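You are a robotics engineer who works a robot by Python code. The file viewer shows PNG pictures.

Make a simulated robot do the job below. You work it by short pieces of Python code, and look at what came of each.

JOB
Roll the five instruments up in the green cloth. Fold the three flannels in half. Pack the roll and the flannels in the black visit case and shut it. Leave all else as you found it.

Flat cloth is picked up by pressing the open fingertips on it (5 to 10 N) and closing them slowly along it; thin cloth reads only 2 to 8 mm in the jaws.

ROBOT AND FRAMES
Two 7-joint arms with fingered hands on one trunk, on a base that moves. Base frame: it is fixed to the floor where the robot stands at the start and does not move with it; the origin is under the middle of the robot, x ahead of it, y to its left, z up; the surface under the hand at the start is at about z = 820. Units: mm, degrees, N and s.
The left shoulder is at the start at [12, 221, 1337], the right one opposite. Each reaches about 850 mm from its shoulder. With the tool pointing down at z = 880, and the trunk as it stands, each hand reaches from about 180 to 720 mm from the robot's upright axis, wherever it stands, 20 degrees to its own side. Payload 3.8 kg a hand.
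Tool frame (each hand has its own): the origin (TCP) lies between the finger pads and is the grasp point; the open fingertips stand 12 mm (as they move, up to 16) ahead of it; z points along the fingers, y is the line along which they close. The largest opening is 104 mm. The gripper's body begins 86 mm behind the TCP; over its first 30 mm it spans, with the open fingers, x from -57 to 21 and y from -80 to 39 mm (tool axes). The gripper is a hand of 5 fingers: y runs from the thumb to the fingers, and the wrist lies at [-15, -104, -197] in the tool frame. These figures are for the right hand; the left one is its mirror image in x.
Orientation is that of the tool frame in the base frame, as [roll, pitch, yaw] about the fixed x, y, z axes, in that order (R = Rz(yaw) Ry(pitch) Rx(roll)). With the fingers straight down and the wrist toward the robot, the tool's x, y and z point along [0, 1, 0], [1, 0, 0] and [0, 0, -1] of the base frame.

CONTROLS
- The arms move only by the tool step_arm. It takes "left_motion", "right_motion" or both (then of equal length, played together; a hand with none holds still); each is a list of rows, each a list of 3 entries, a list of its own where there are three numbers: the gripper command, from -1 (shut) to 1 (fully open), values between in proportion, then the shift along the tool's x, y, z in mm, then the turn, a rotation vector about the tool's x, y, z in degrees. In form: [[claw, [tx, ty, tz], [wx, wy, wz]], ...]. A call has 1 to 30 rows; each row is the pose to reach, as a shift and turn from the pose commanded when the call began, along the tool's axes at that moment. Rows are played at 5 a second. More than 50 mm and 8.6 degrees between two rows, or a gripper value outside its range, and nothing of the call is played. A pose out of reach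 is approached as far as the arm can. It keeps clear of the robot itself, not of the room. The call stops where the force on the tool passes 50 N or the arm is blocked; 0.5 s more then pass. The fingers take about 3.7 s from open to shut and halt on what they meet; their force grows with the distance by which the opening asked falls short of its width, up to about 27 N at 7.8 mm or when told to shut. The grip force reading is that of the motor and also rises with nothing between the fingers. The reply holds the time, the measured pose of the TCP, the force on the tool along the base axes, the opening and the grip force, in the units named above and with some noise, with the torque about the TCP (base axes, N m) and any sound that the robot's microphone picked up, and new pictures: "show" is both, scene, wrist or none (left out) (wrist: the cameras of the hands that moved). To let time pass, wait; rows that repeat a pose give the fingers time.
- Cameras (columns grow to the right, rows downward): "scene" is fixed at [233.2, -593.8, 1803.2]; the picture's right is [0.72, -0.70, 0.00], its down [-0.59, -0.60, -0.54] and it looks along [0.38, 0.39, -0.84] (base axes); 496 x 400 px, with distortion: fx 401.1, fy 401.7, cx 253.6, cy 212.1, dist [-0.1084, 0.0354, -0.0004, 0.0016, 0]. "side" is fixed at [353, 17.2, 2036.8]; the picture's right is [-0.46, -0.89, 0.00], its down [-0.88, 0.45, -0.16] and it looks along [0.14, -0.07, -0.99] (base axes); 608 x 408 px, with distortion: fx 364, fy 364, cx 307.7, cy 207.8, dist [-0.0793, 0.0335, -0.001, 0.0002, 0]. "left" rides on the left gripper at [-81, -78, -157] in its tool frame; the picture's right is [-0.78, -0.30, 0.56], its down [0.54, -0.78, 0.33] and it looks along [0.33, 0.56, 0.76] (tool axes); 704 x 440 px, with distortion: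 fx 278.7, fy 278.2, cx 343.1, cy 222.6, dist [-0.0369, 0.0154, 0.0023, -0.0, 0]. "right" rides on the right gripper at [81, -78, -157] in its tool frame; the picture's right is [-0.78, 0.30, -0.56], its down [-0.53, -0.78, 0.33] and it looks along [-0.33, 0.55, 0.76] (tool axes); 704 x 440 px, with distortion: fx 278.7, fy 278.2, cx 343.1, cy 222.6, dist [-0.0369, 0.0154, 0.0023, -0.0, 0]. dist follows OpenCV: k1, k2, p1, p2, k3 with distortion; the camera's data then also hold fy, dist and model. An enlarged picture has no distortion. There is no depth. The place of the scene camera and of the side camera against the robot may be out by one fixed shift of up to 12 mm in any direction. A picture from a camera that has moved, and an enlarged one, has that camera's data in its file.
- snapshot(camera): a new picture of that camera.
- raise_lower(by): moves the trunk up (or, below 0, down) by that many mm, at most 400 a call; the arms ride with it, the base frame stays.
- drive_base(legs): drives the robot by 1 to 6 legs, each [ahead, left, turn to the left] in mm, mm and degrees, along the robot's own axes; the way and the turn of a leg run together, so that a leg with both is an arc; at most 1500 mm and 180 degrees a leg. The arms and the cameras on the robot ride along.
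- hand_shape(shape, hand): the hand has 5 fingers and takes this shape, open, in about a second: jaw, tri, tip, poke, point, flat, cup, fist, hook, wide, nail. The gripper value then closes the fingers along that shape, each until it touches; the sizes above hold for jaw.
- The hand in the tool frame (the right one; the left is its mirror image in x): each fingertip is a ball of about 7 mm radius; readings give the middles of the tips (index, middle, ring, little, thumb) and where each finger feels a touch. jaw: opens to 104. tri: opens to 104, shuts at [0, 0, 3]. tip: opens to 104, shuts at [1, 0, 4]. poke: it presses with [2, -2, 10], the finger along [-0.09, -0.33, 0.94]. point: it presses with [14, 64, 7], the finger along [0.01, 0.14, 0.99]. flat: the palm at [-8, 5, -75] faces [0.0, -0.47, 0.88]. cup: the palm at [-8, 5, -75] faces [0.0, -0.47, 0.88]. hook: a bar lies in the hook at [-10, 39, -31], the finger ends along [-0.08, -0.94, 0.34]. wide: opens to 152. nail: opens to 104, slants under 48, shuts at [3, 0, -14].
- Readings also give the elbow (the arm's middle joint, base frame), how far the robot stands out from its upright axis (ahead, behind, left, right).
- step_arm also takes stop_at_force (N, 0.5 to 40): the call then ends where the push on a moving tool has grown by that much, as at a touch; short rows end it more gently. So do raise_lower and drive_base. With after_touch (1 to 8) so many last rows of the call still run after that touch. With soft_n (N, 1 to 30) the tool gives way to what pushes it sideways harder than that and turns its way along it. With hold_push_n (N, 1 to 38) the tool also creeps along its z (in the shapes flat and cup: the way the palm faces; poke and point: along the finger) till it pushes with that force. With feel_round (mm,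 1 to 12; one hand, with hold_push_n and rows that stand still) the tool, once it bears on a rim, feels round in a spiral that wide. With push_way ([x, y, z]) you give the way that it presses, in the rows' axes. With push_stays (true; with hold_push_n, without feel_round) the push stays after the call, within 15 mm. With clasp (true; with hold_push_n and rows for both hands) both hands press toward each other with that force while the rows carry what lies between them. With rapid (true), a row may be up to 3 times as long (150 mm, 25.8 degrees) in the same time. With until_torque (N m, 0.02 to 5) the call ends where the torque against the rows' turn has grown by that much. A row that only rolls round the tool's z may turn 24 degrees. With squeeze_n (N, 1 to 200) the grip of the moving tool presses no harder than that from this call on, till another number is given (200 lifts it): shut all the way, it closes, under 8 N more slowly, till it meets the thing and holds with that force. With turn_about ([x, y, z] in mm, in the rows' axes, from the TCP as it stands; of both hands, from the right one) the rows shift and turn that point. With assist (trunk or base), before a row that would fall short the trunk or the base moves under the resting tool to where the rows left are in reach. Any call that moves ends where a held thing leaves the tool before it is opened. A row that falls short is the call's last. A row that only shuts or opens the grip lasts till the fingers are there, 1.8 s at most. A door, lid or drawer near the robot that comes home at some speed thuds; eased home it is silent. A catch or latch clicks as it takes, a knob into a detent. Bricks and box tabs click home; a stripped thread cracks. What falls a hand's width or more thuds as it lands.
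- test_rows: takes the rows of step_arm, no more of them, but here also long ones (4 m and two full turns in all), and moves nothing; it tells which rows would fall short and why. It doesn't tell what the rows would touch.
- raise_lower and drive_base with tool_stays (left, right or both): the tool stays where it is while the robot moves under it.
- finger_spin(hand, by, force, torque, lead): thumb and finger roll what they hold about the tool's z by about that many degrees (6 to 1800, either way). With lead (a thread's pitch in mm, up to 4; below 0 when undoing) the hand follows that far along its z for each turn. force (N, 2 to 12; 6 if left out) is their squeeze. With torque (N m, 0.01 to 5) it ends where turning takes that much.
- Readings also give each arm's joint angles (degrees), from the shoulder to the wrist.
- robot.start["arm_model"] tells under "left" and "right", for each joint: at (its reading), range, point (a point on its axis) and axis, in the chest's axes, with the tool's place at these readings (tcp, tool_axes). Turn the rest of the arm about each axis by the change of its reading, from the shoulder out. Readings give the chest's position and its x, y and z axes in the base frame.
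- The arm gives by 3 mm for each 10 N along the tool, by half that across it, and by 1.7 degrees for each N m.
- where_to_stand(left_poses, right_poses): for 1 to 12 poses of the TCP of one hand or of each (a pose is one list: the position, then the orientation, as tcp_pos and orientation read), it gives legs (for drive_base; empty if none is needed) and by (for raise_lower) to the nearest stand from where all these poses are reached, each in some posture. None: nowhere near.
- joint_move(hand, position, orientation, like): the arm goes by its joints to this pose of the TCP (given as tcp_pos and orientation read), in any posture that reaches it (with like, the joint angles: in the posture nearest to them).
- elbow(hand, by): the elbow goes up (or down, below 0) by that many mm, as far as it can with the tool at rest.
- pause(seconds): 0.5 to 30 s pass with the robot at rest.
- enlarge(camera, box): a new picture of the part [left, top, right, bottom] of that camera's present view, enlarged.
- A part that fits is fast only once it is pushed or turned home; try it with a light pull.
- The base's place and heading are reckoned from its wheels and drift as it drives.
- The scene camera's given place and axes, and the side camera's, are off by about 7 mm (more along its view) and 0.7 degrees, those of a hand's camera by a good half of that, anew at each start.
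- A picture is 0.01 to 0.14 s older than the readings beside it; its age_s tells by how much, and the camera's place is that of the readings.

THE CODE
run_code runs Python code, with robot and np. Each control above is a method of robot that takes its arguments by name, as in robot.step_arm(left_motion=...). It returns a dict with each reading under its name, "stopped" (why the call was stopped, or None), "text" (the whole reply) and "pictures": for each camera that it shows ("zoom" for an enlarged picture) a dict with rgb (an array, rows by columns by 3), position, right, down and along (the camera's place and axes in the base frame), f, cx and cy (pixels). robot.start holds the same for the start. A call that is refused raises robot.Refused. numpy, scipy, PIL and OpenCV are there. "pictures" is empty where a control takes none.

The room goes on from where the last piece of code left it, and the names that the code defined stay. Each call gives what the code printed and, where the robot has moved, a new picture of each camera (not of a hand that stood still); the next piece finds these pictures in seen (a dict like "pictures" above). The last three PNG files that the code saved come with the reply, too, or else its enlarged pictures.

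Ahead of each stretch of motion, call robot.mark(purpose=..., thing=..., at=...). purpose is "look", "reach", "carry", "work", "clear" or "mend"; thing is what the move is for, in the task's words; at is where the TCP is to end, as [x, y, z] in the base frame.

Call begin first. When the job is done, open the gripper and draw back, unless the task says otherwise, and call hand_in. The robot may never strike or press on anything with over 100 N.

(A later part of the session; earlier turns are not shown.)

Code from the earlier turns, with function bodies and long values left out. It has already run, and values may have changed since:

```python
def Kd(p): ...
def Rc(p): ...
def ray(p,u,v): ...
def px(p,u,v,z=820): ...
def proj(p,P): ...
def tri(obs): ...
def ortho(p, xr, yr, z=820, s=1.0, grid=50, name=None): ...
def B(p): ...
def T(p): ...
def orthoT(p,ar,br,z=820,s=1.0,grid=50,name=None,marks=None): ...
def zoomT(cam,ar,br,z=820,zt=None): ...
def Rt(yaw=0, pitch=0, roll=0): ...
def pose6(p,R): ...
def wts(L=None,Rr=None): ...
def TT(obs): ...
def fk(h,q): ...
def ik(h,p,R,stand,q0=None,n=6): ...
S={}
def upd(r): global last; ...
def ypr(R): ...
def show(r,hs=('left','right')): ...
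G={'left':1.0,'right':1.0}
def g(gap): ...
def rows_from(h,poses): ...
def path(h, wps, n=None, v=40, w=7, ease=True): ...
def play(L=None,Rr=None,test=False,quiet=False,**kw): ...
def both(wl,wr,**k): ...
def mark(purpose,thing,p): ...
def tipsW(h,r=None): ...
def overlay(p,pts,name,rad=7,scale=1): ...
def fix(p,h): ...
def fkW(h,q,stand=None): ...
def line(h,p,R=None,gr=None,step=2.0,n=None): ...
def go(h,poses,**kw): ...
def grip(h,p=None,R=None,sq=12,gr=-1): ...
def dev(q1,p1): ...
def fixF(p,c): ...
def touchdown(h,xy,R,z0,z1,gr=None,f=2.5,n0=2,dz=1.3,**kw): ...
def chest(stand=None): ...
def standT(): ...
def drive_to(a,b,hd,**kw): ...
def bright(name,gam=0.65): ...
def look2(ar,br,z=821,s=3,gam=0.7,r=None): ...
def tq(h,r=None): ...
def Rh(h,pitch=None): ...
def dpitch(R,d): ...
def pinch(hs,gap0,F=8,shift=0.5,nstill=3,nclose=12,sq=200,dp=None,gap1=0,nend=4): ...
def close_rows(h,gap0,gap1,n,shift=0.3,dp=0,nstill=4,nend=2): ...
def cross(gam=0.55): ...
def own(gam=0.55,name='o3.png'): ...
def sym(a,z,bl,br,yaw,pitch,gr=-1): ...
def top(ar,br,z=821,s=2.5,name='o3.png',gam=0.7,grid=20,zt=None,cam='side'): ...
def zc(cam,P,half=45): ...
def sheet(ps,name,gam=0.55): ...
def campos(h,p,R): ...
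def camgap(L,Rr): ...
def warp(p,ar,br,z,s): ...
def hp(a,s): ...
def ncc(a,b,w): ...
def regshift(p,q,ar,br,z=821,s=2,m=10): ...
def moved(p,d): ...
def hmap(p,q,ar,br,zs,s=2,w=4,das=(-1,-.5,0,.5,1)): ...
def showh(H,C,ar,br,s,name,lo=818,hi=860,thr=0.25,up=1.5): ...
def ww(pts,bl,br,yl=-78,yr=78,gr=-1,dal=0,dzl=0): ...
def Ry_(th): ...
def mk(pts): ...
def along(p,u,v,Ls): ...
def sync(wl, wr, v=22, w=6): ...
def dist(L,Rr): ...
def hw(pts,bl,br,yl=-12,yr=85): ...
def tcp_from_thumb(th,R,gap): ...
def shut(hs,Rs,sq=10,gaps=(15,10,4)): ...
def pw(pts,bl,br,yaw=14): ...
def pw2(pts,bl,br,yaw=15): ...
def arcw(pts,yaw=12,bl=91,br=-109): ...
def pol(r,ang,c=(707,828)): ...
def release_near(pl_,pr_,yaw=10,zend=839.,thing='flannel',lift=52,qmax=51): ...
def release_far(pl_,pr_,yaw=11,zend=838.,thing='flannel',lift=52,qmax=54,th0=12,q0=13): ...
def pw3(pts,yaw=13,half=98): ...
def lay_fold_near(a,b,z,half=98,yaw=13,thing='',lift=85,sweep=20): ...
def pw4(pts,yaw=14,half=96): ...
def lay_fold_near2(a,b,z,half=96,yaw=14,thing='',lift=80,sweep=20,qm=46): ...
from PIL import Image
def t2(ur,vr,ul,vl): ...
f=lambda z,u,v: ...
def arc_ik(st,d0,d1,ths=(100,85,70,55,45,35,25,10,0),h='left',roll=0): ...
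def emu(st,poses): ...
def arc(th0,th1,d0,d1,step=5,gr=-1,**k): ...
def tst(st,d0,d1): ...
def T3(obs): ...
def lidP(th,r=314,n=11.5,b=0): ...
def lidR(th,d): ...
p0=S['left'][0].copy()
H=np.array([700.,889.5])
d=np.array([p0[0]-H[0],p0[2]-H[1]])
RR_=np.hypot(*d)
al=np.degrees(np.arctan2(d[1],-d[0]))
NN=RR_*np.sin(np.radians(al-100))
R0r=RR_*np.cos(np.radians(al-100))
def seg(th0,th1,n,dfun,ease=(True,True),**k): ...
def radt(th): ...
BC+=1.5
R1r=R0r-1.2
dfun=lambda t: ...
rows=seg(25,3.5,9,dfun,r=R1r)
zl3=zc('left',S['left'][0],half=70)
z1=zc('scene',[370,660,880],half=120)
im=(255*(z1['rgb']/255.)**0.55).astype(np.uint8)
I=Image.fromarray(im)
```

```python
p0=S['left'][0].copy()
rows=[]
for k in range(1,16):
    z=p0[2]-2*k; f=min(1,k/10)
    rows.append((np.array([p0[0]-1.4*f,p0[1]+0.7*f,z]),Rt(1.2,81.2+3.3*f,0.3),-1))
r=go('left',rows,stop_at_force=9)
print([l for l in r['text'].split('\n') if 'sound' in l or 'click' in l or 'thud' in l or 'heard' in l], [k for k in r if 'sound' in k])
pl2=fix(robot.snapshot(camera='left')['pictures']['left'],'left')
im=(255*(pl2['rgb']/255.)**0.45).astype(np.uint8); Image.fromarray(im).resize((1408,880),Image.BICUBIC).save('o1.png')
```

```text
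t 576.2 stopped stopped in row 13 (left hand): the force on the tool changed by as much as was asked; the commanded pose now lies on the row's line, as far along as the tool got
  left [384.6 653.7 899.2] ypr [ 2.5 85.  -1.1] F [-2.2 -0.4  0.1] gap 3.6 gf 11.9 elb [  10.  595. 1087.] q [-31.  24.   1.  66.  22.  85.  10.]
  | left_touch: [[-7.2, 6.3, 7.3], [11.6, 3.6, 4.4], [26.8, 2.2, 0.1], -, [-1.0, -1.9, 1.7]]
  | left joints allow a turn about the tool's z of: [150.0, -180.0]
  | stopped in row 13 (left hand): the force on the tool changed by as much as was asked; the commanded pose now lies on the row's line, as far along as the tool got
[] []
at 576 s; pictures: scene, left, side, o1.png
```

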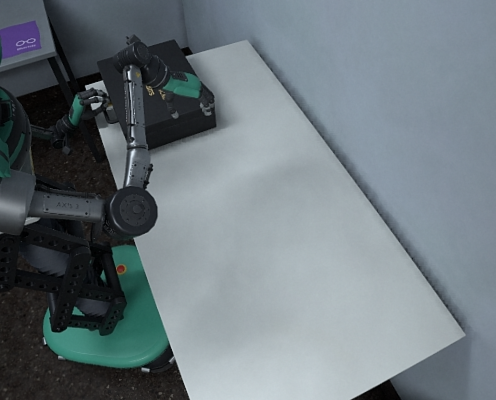

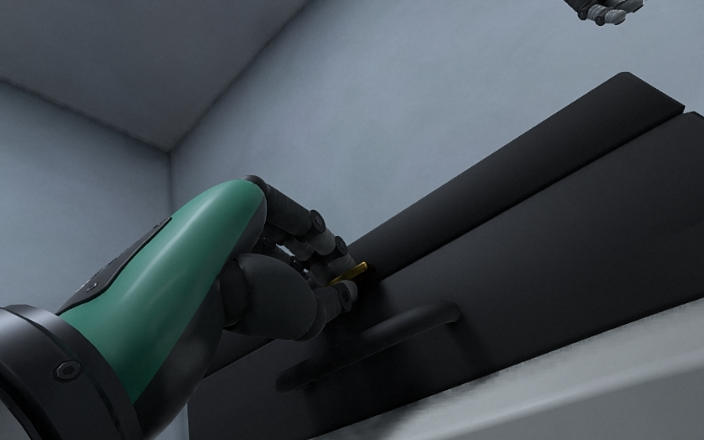

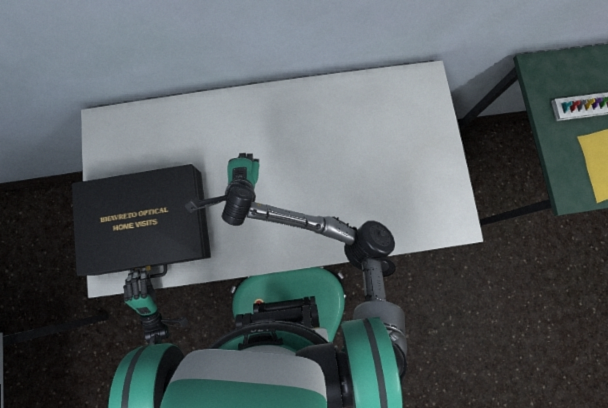

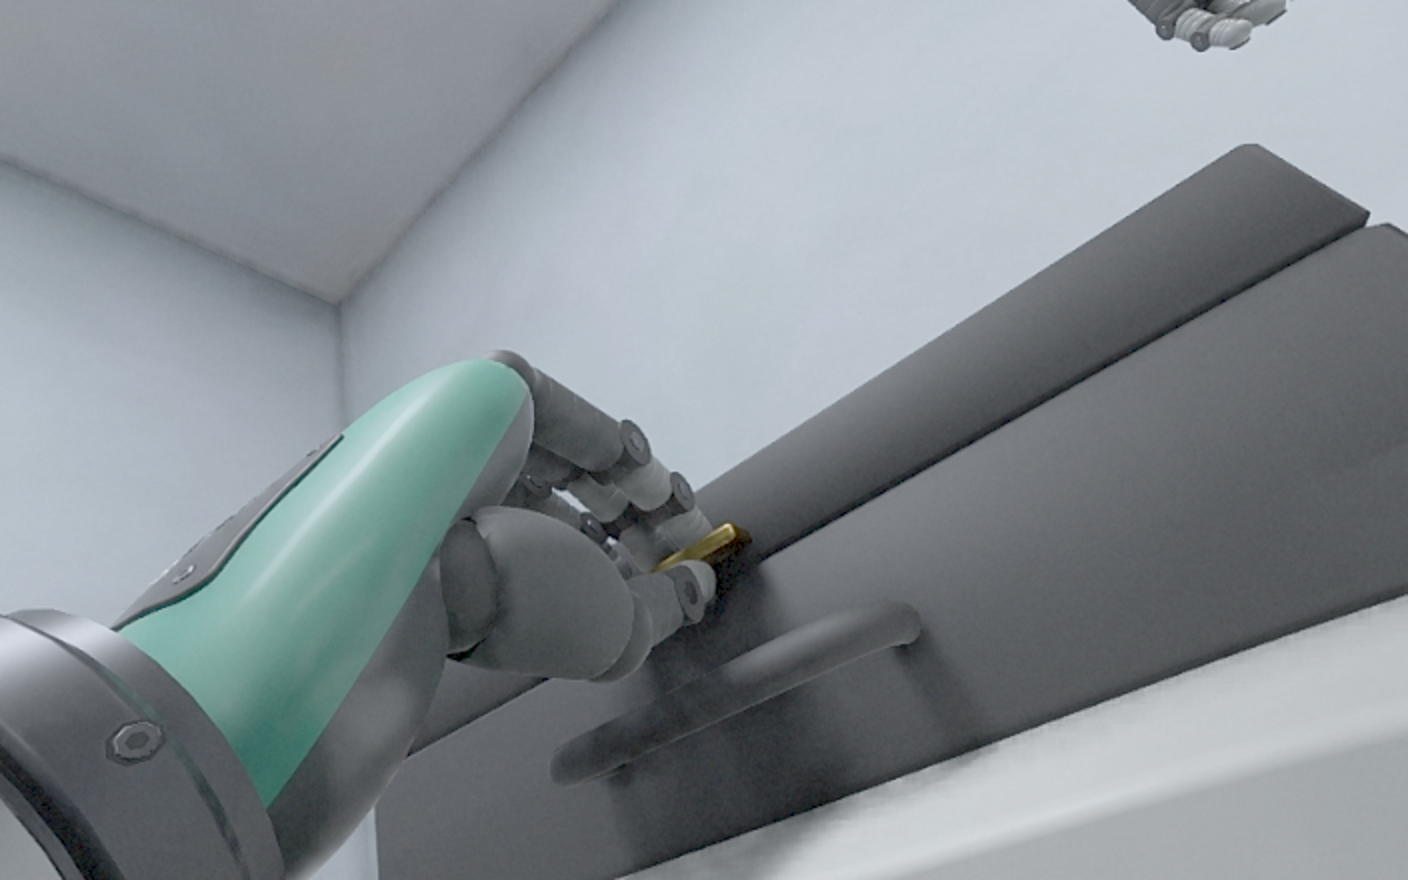

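```python
print(last['text'])
za=robot.enlarge(camera='left',box=[600,70,704,160])['pictures']['zoom']; Image.fromarray((255*(za['rgb']/255.)**0.45).astype(np.uint8)).save('o1.png')
zb=robot.enlarge(camera='scene',box=[110,95,225,160])['pictures']['zoom']; I=Image.fromarray((255*(zb['rgb']/255.)**0.45).astype(np.uint8)); I.resize((I.width*2,I.height*2),Image.BICUBIC).save('o2.png')
zc_=robot.enlarge(camera='right',box=[0,60,260,420])['pictures']['zoom']; I=Image.fromarray((255*(zc_['rgb']/255.)**0.45).astype(np.uint8)); I.resize((I.width*2,I.height*2),Image.BICUBIC).save('o3.png')
```

```text
t: 576.2
left_tcp_pos: [576.5, 492.9, 899.2]
left_orientation: [95.0, 0.1, 72.4]
left_contact_force: [-2.2, 0.3, 0.1]
left_torque: [-0.02, -0.07, -0.01]
left_finger_gap: 3.6
left_finger_force: 11.9
left_shape: jaw
left_fingertips: [[-7.3, 8.0, 4.4], [11.1, 8.6, 3.1], [27.1, 9.3, -1.0], [41.8, 4.6, -11.9], [-1.1, -7.5, 2.1]]
left_touch: [[-7.2, 6.3, 7.3], [11.6, 3.6, 4.4], [26.8, 2.2, 0.1], -, [-1.0, -1.9, 1.7]]
left_joint angles: [-31.1, 23.6, 1.2, 66.0, 22.0, 85.2, 9.6]
left_elbow: [202.8, 559.0, 1087.1]
right_tcp_pos: [636.1, 78.2, 1095.9]
right_orientation: [-180.0, 0.3, 70.1]
right_contact_force: [0.3, 0.4, 0.2]
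right_torque: [-0.04, 0.04, -0.06]
right_finger_gap: 60.3
right_finger_force: 0.1
right_shape: jaw
right_fingertips: [[6.1, 36.8, 3.8], [-10.7, 37.1, 4.2], [-27.5, 38.1, 0.0], [-42.9, 40.4, -12.3], [0.6, -38.7, 2.5]]
right_joint angles: [53.1, 14.1, -58.8, 105.7, 20.7, -101.6, 61.9]
right_elbow: [337.2, -131.0, 1166.0]
left joints allow a turn about the tool's z of: [150.0, -180.0]
trunk travel left (down, up): [-400.0, 57.0]
robot x, y, heading: [185.9, 202.6, -19.4]
stands out: [540.0, 380.0, 460.0, 330.0]
chest position: [161.3, 214.6, 1329.8]
chest axes: [[0.9436, -0.331, -0.0091], [0.3311, 0.9436, 0.0001], [0.0085, -0.0031, 1.0]]
stopped in row 13 (left hand): the force on the tool changed by as much as was asked; the commanded pose now lies on the row's line, as far along as the tool got
at 576 s; pictures: o1.png, o2.png, o3.png
```

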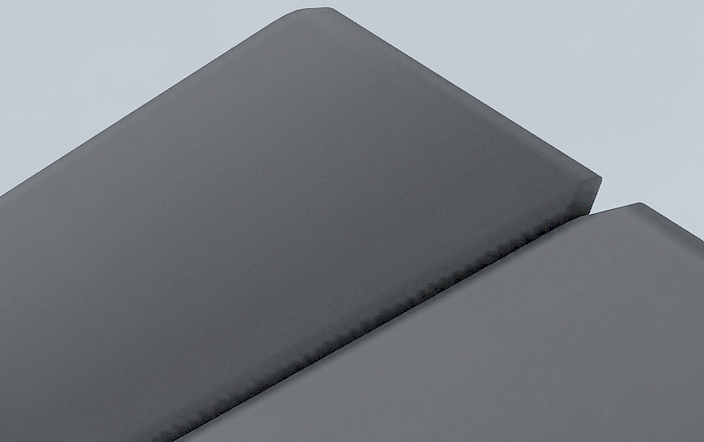

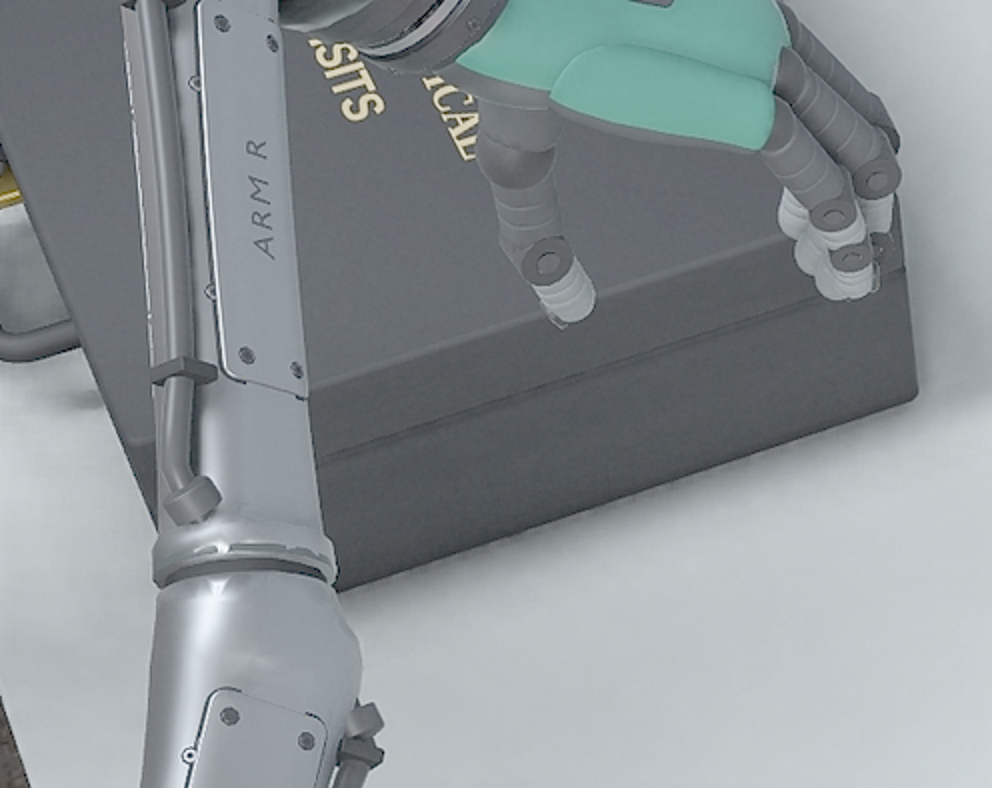

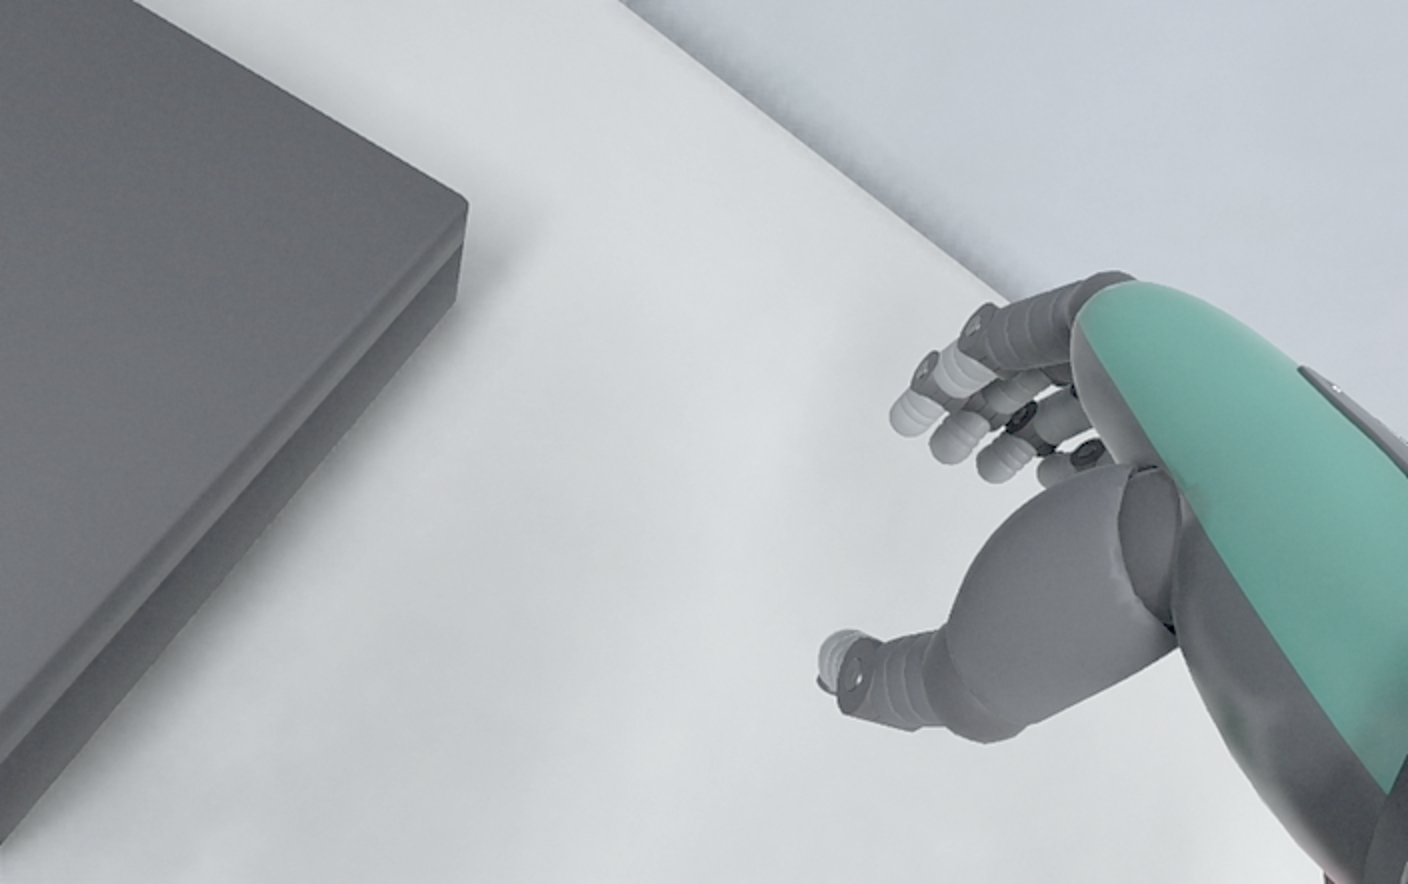

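```python
p0,Rn=S['left']; p0=p0.copy()
rows=[(p0+[-0.5,0,0],Rn,g(10)),(p0+[-1.5,0,0],Rn,g(16))]
Sb=S['left']; Gb=G['left']; S['left']=(rows[-1][0],Rn); G['left']=g(16)
rows+=path('left',[(p0+[-24,0,2],Rt(2,84,0),g(20)),(p0+[-42,12,40],Rt(2,78,0),g(36)),([345,700,1010],Rt(2,66,0),g(60))],v=18)
S['left']=Sb; G['left']=Gb
if go('left',rows,test=True):
    mark('clear','case lid',[345,700,1010])
    r=go('left',rows)
    top((280,1020),(-480,920),z=822,s=0.95,name='o3.png',gam=0.6,grid=50)
    z1=zc('scene',[540,660,880],half=240); im=(255*(z1['rgb']/255.)**0.55).astype(np.uint8); I=Image.fromarray(im); I.resize((int(I.width*2),int(I.height*2)),Image.BICUBIC).save('o2.png')
    pl2=fix(robot.snapshot(camera='left')['pictures']['left'],'left')
    im=(255*(pl2['rgb']/255.)**0.45).astype(np.uint8); Image.fromarray(im).resize((1408,880),Image.BICUBIC).save('o1.png')
```

```text
TEST 13 every row is in reach
t 580.4 stopped None
  left [ 348.3  700.3 1008.6] ypr [ 1.6 65.6  0.7] F [ 0.5 -0.2 -0.6] gap 58.0 gf 0.0 elb [-109.  599. 1201.] q [-66.  22.  28. 110.  21.  50.  19.]
  | left joints allow a turn about the tool's z of: [190.0, -70.0]
at 580 s; pictures: scene, left, side, o3.png, o2.png, o1.png
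```

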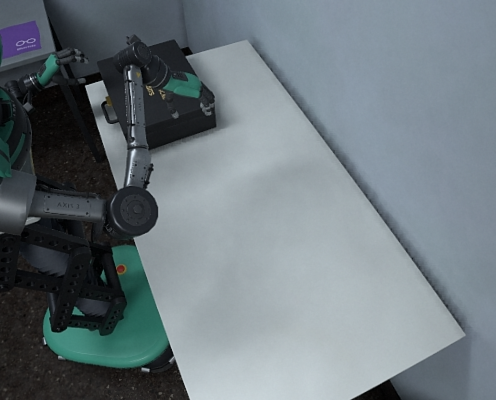

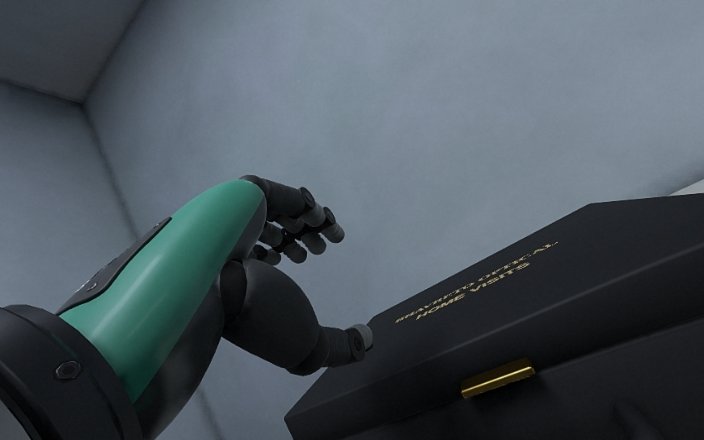

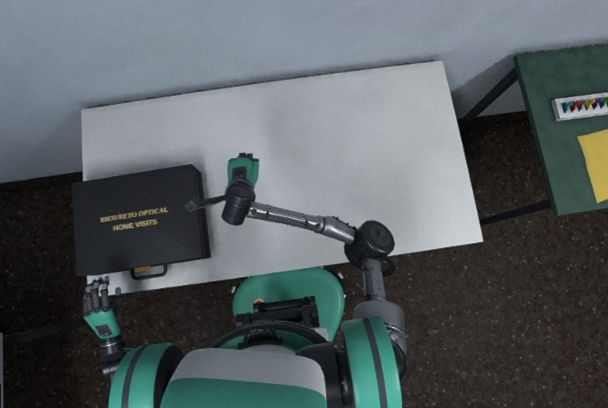

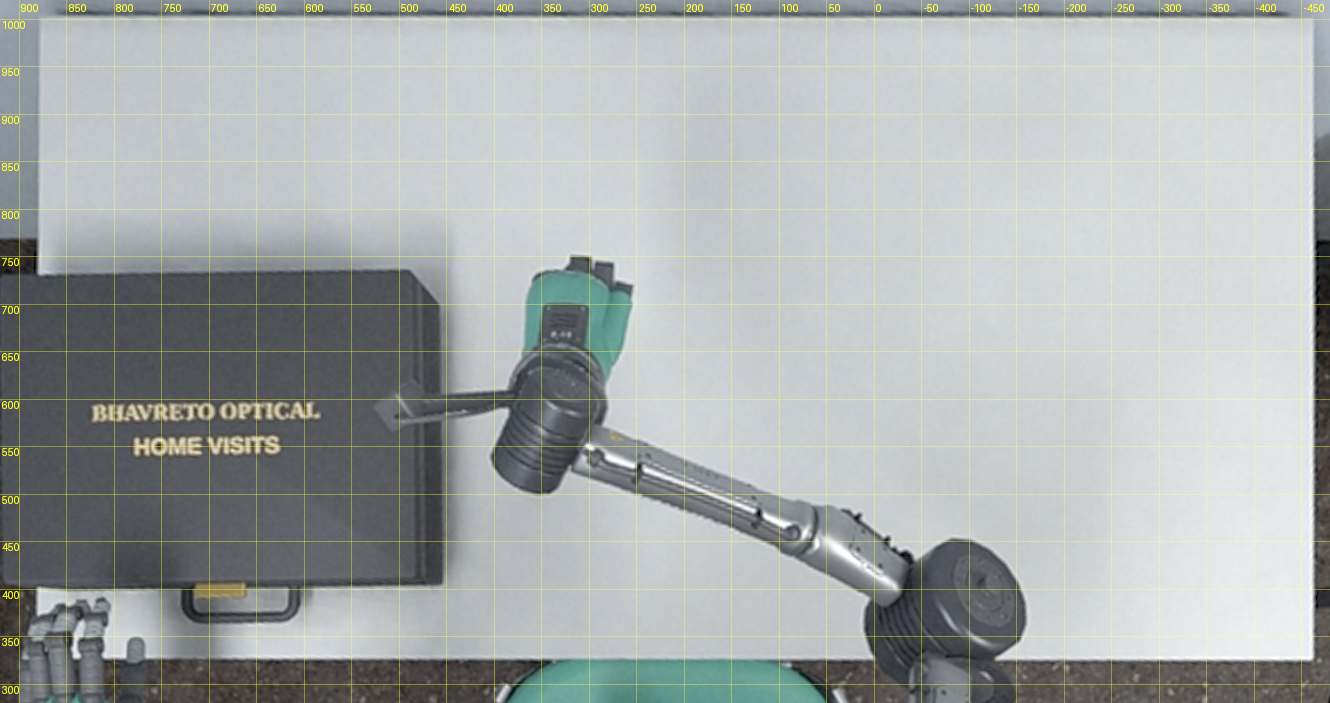

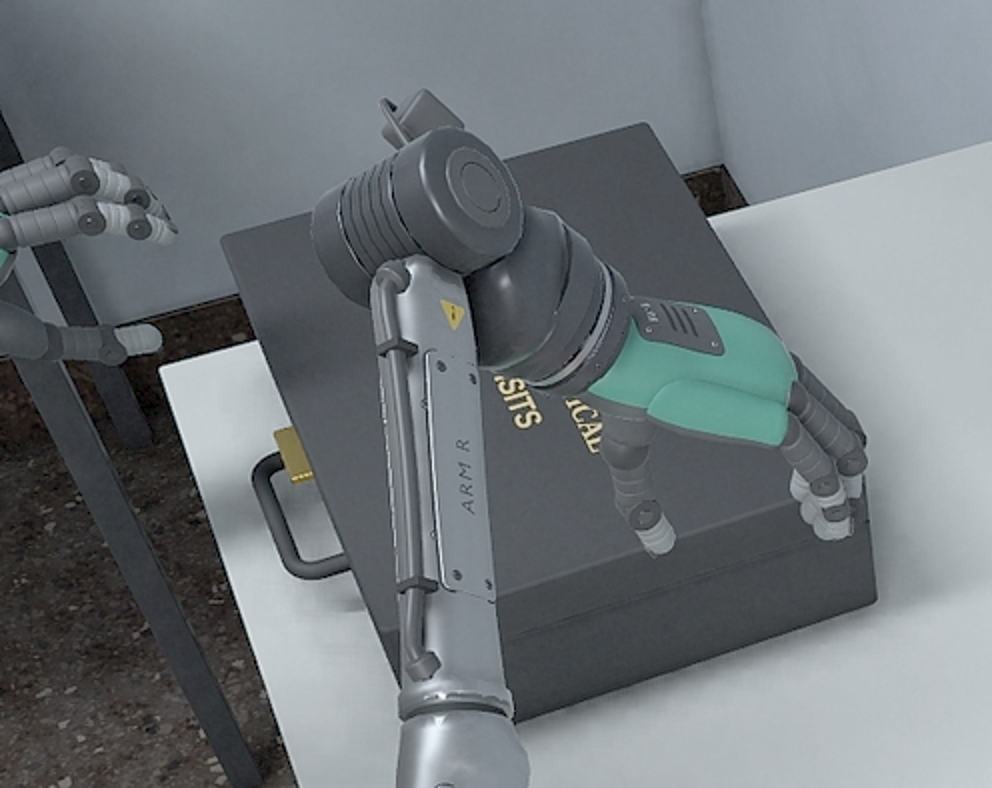

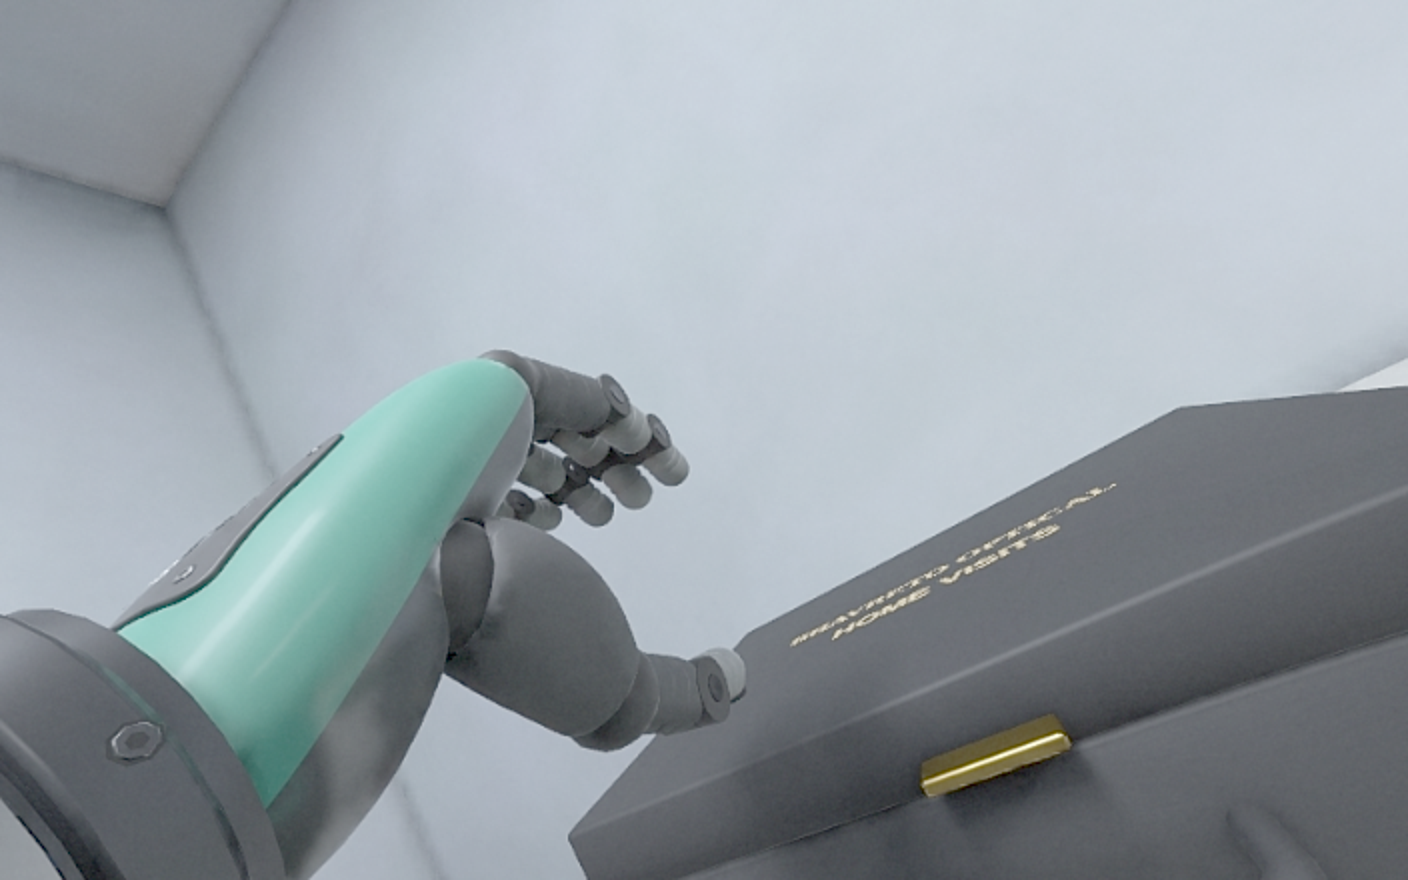

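```python
s0=robot.start['pictures']; a=s0['side']['rgb']; b=robot.snapshot(camera='side')['pictures']['side']['rgb']
c=s0['scene']['rgb']; d=robot.snapshot(camera='scene')['pictures']['scene']['rgb']
f=lambda x:(255*(x/255.)**0.7).astype(np.uint8)
Image.fromarray(f(np.hstack([a,b]))).save('o1.png'); Image.fromarray(f(np.hstack([c,d]))).save('o2.png')
orthoT(fixF(s0['side'],'side'),(320,760),(420,920),z=855,s=1.6,grid=20,name='t1.png'); orthoT(fixF(robot.snapshot(camera='side')['pictures']['side'],'side'),(320,760),(420,920),z=855,s=1.6,grid=20,name='t2.png')
Image.fromarray(f(np.hstack([np.array(Image.open('t1.png').convert('RGB')),np.array(Image.open('t2.png').convert('RGB'))]))).save('o3.png')
```

```text
at 580 s; pictures: t1.png, t2.png, o3.png
```

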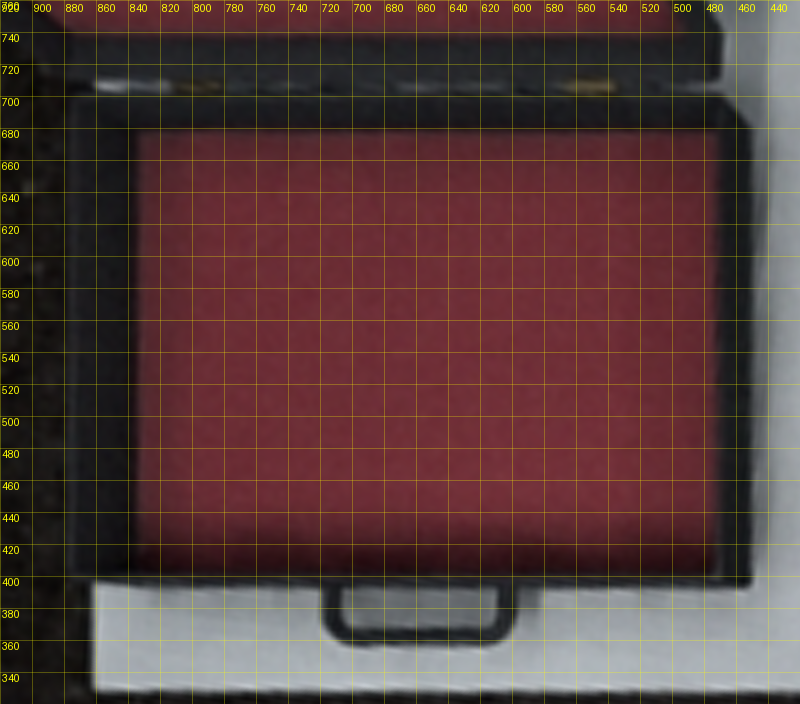

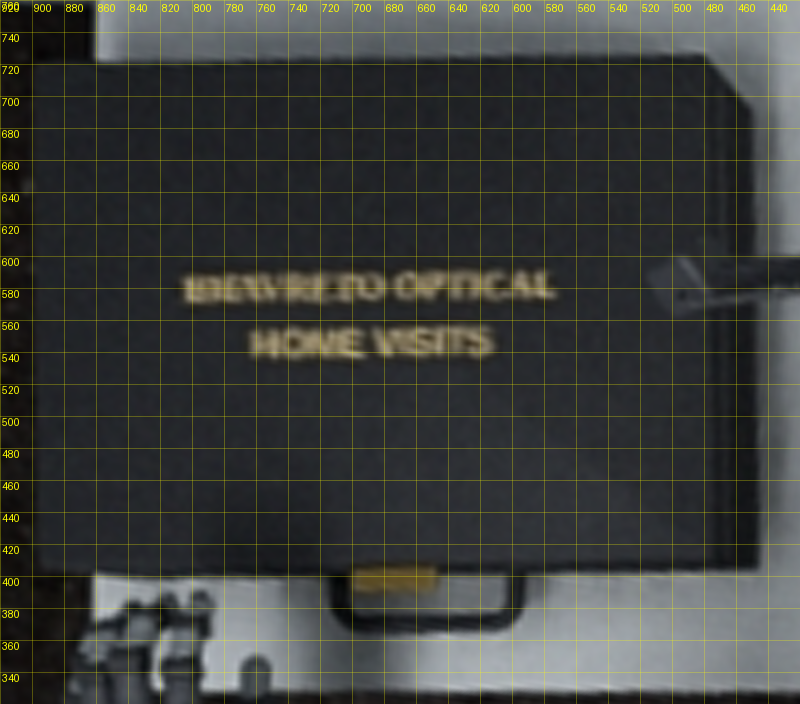

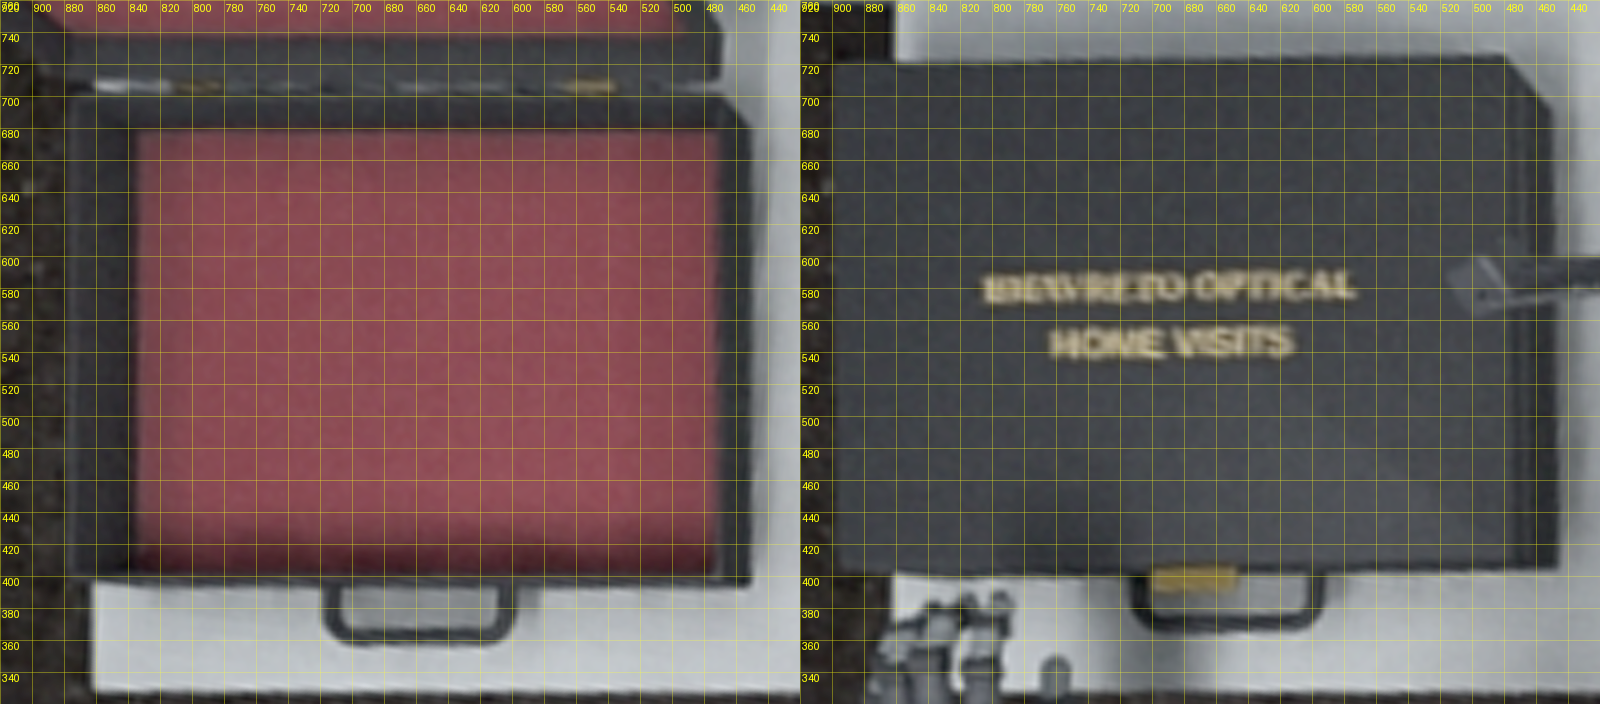

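```python
Image.fromarray(f(np.hstack([a,b]))).save('o1.png'); Image.fromarray(f(np.hstack([c,d]))).save('o2.png')
```

```text
at 580 s; pictures: o1.png, o2.png
```

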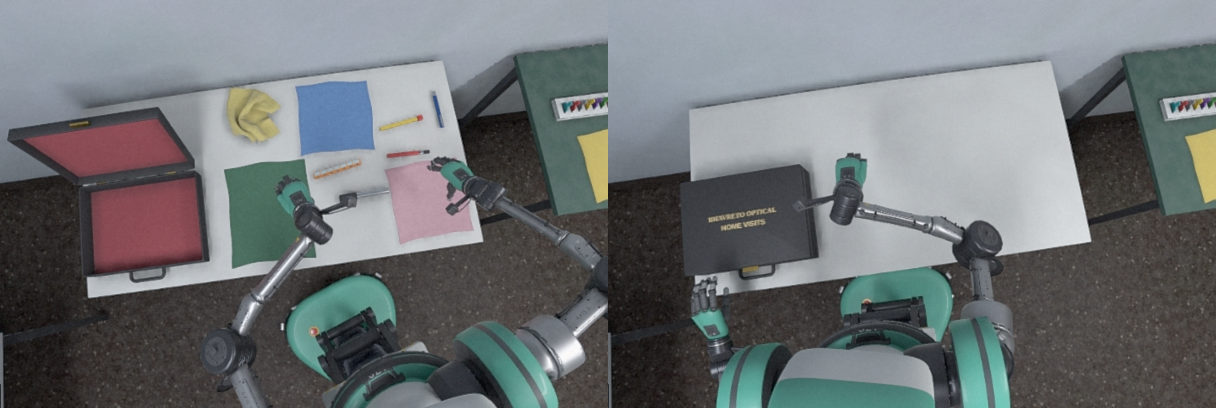

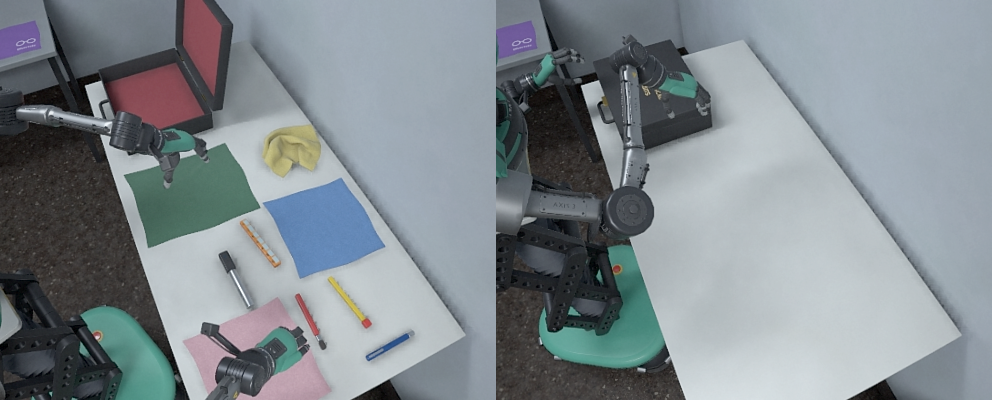

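Request:
hand_in()

```text
Handed in.
```

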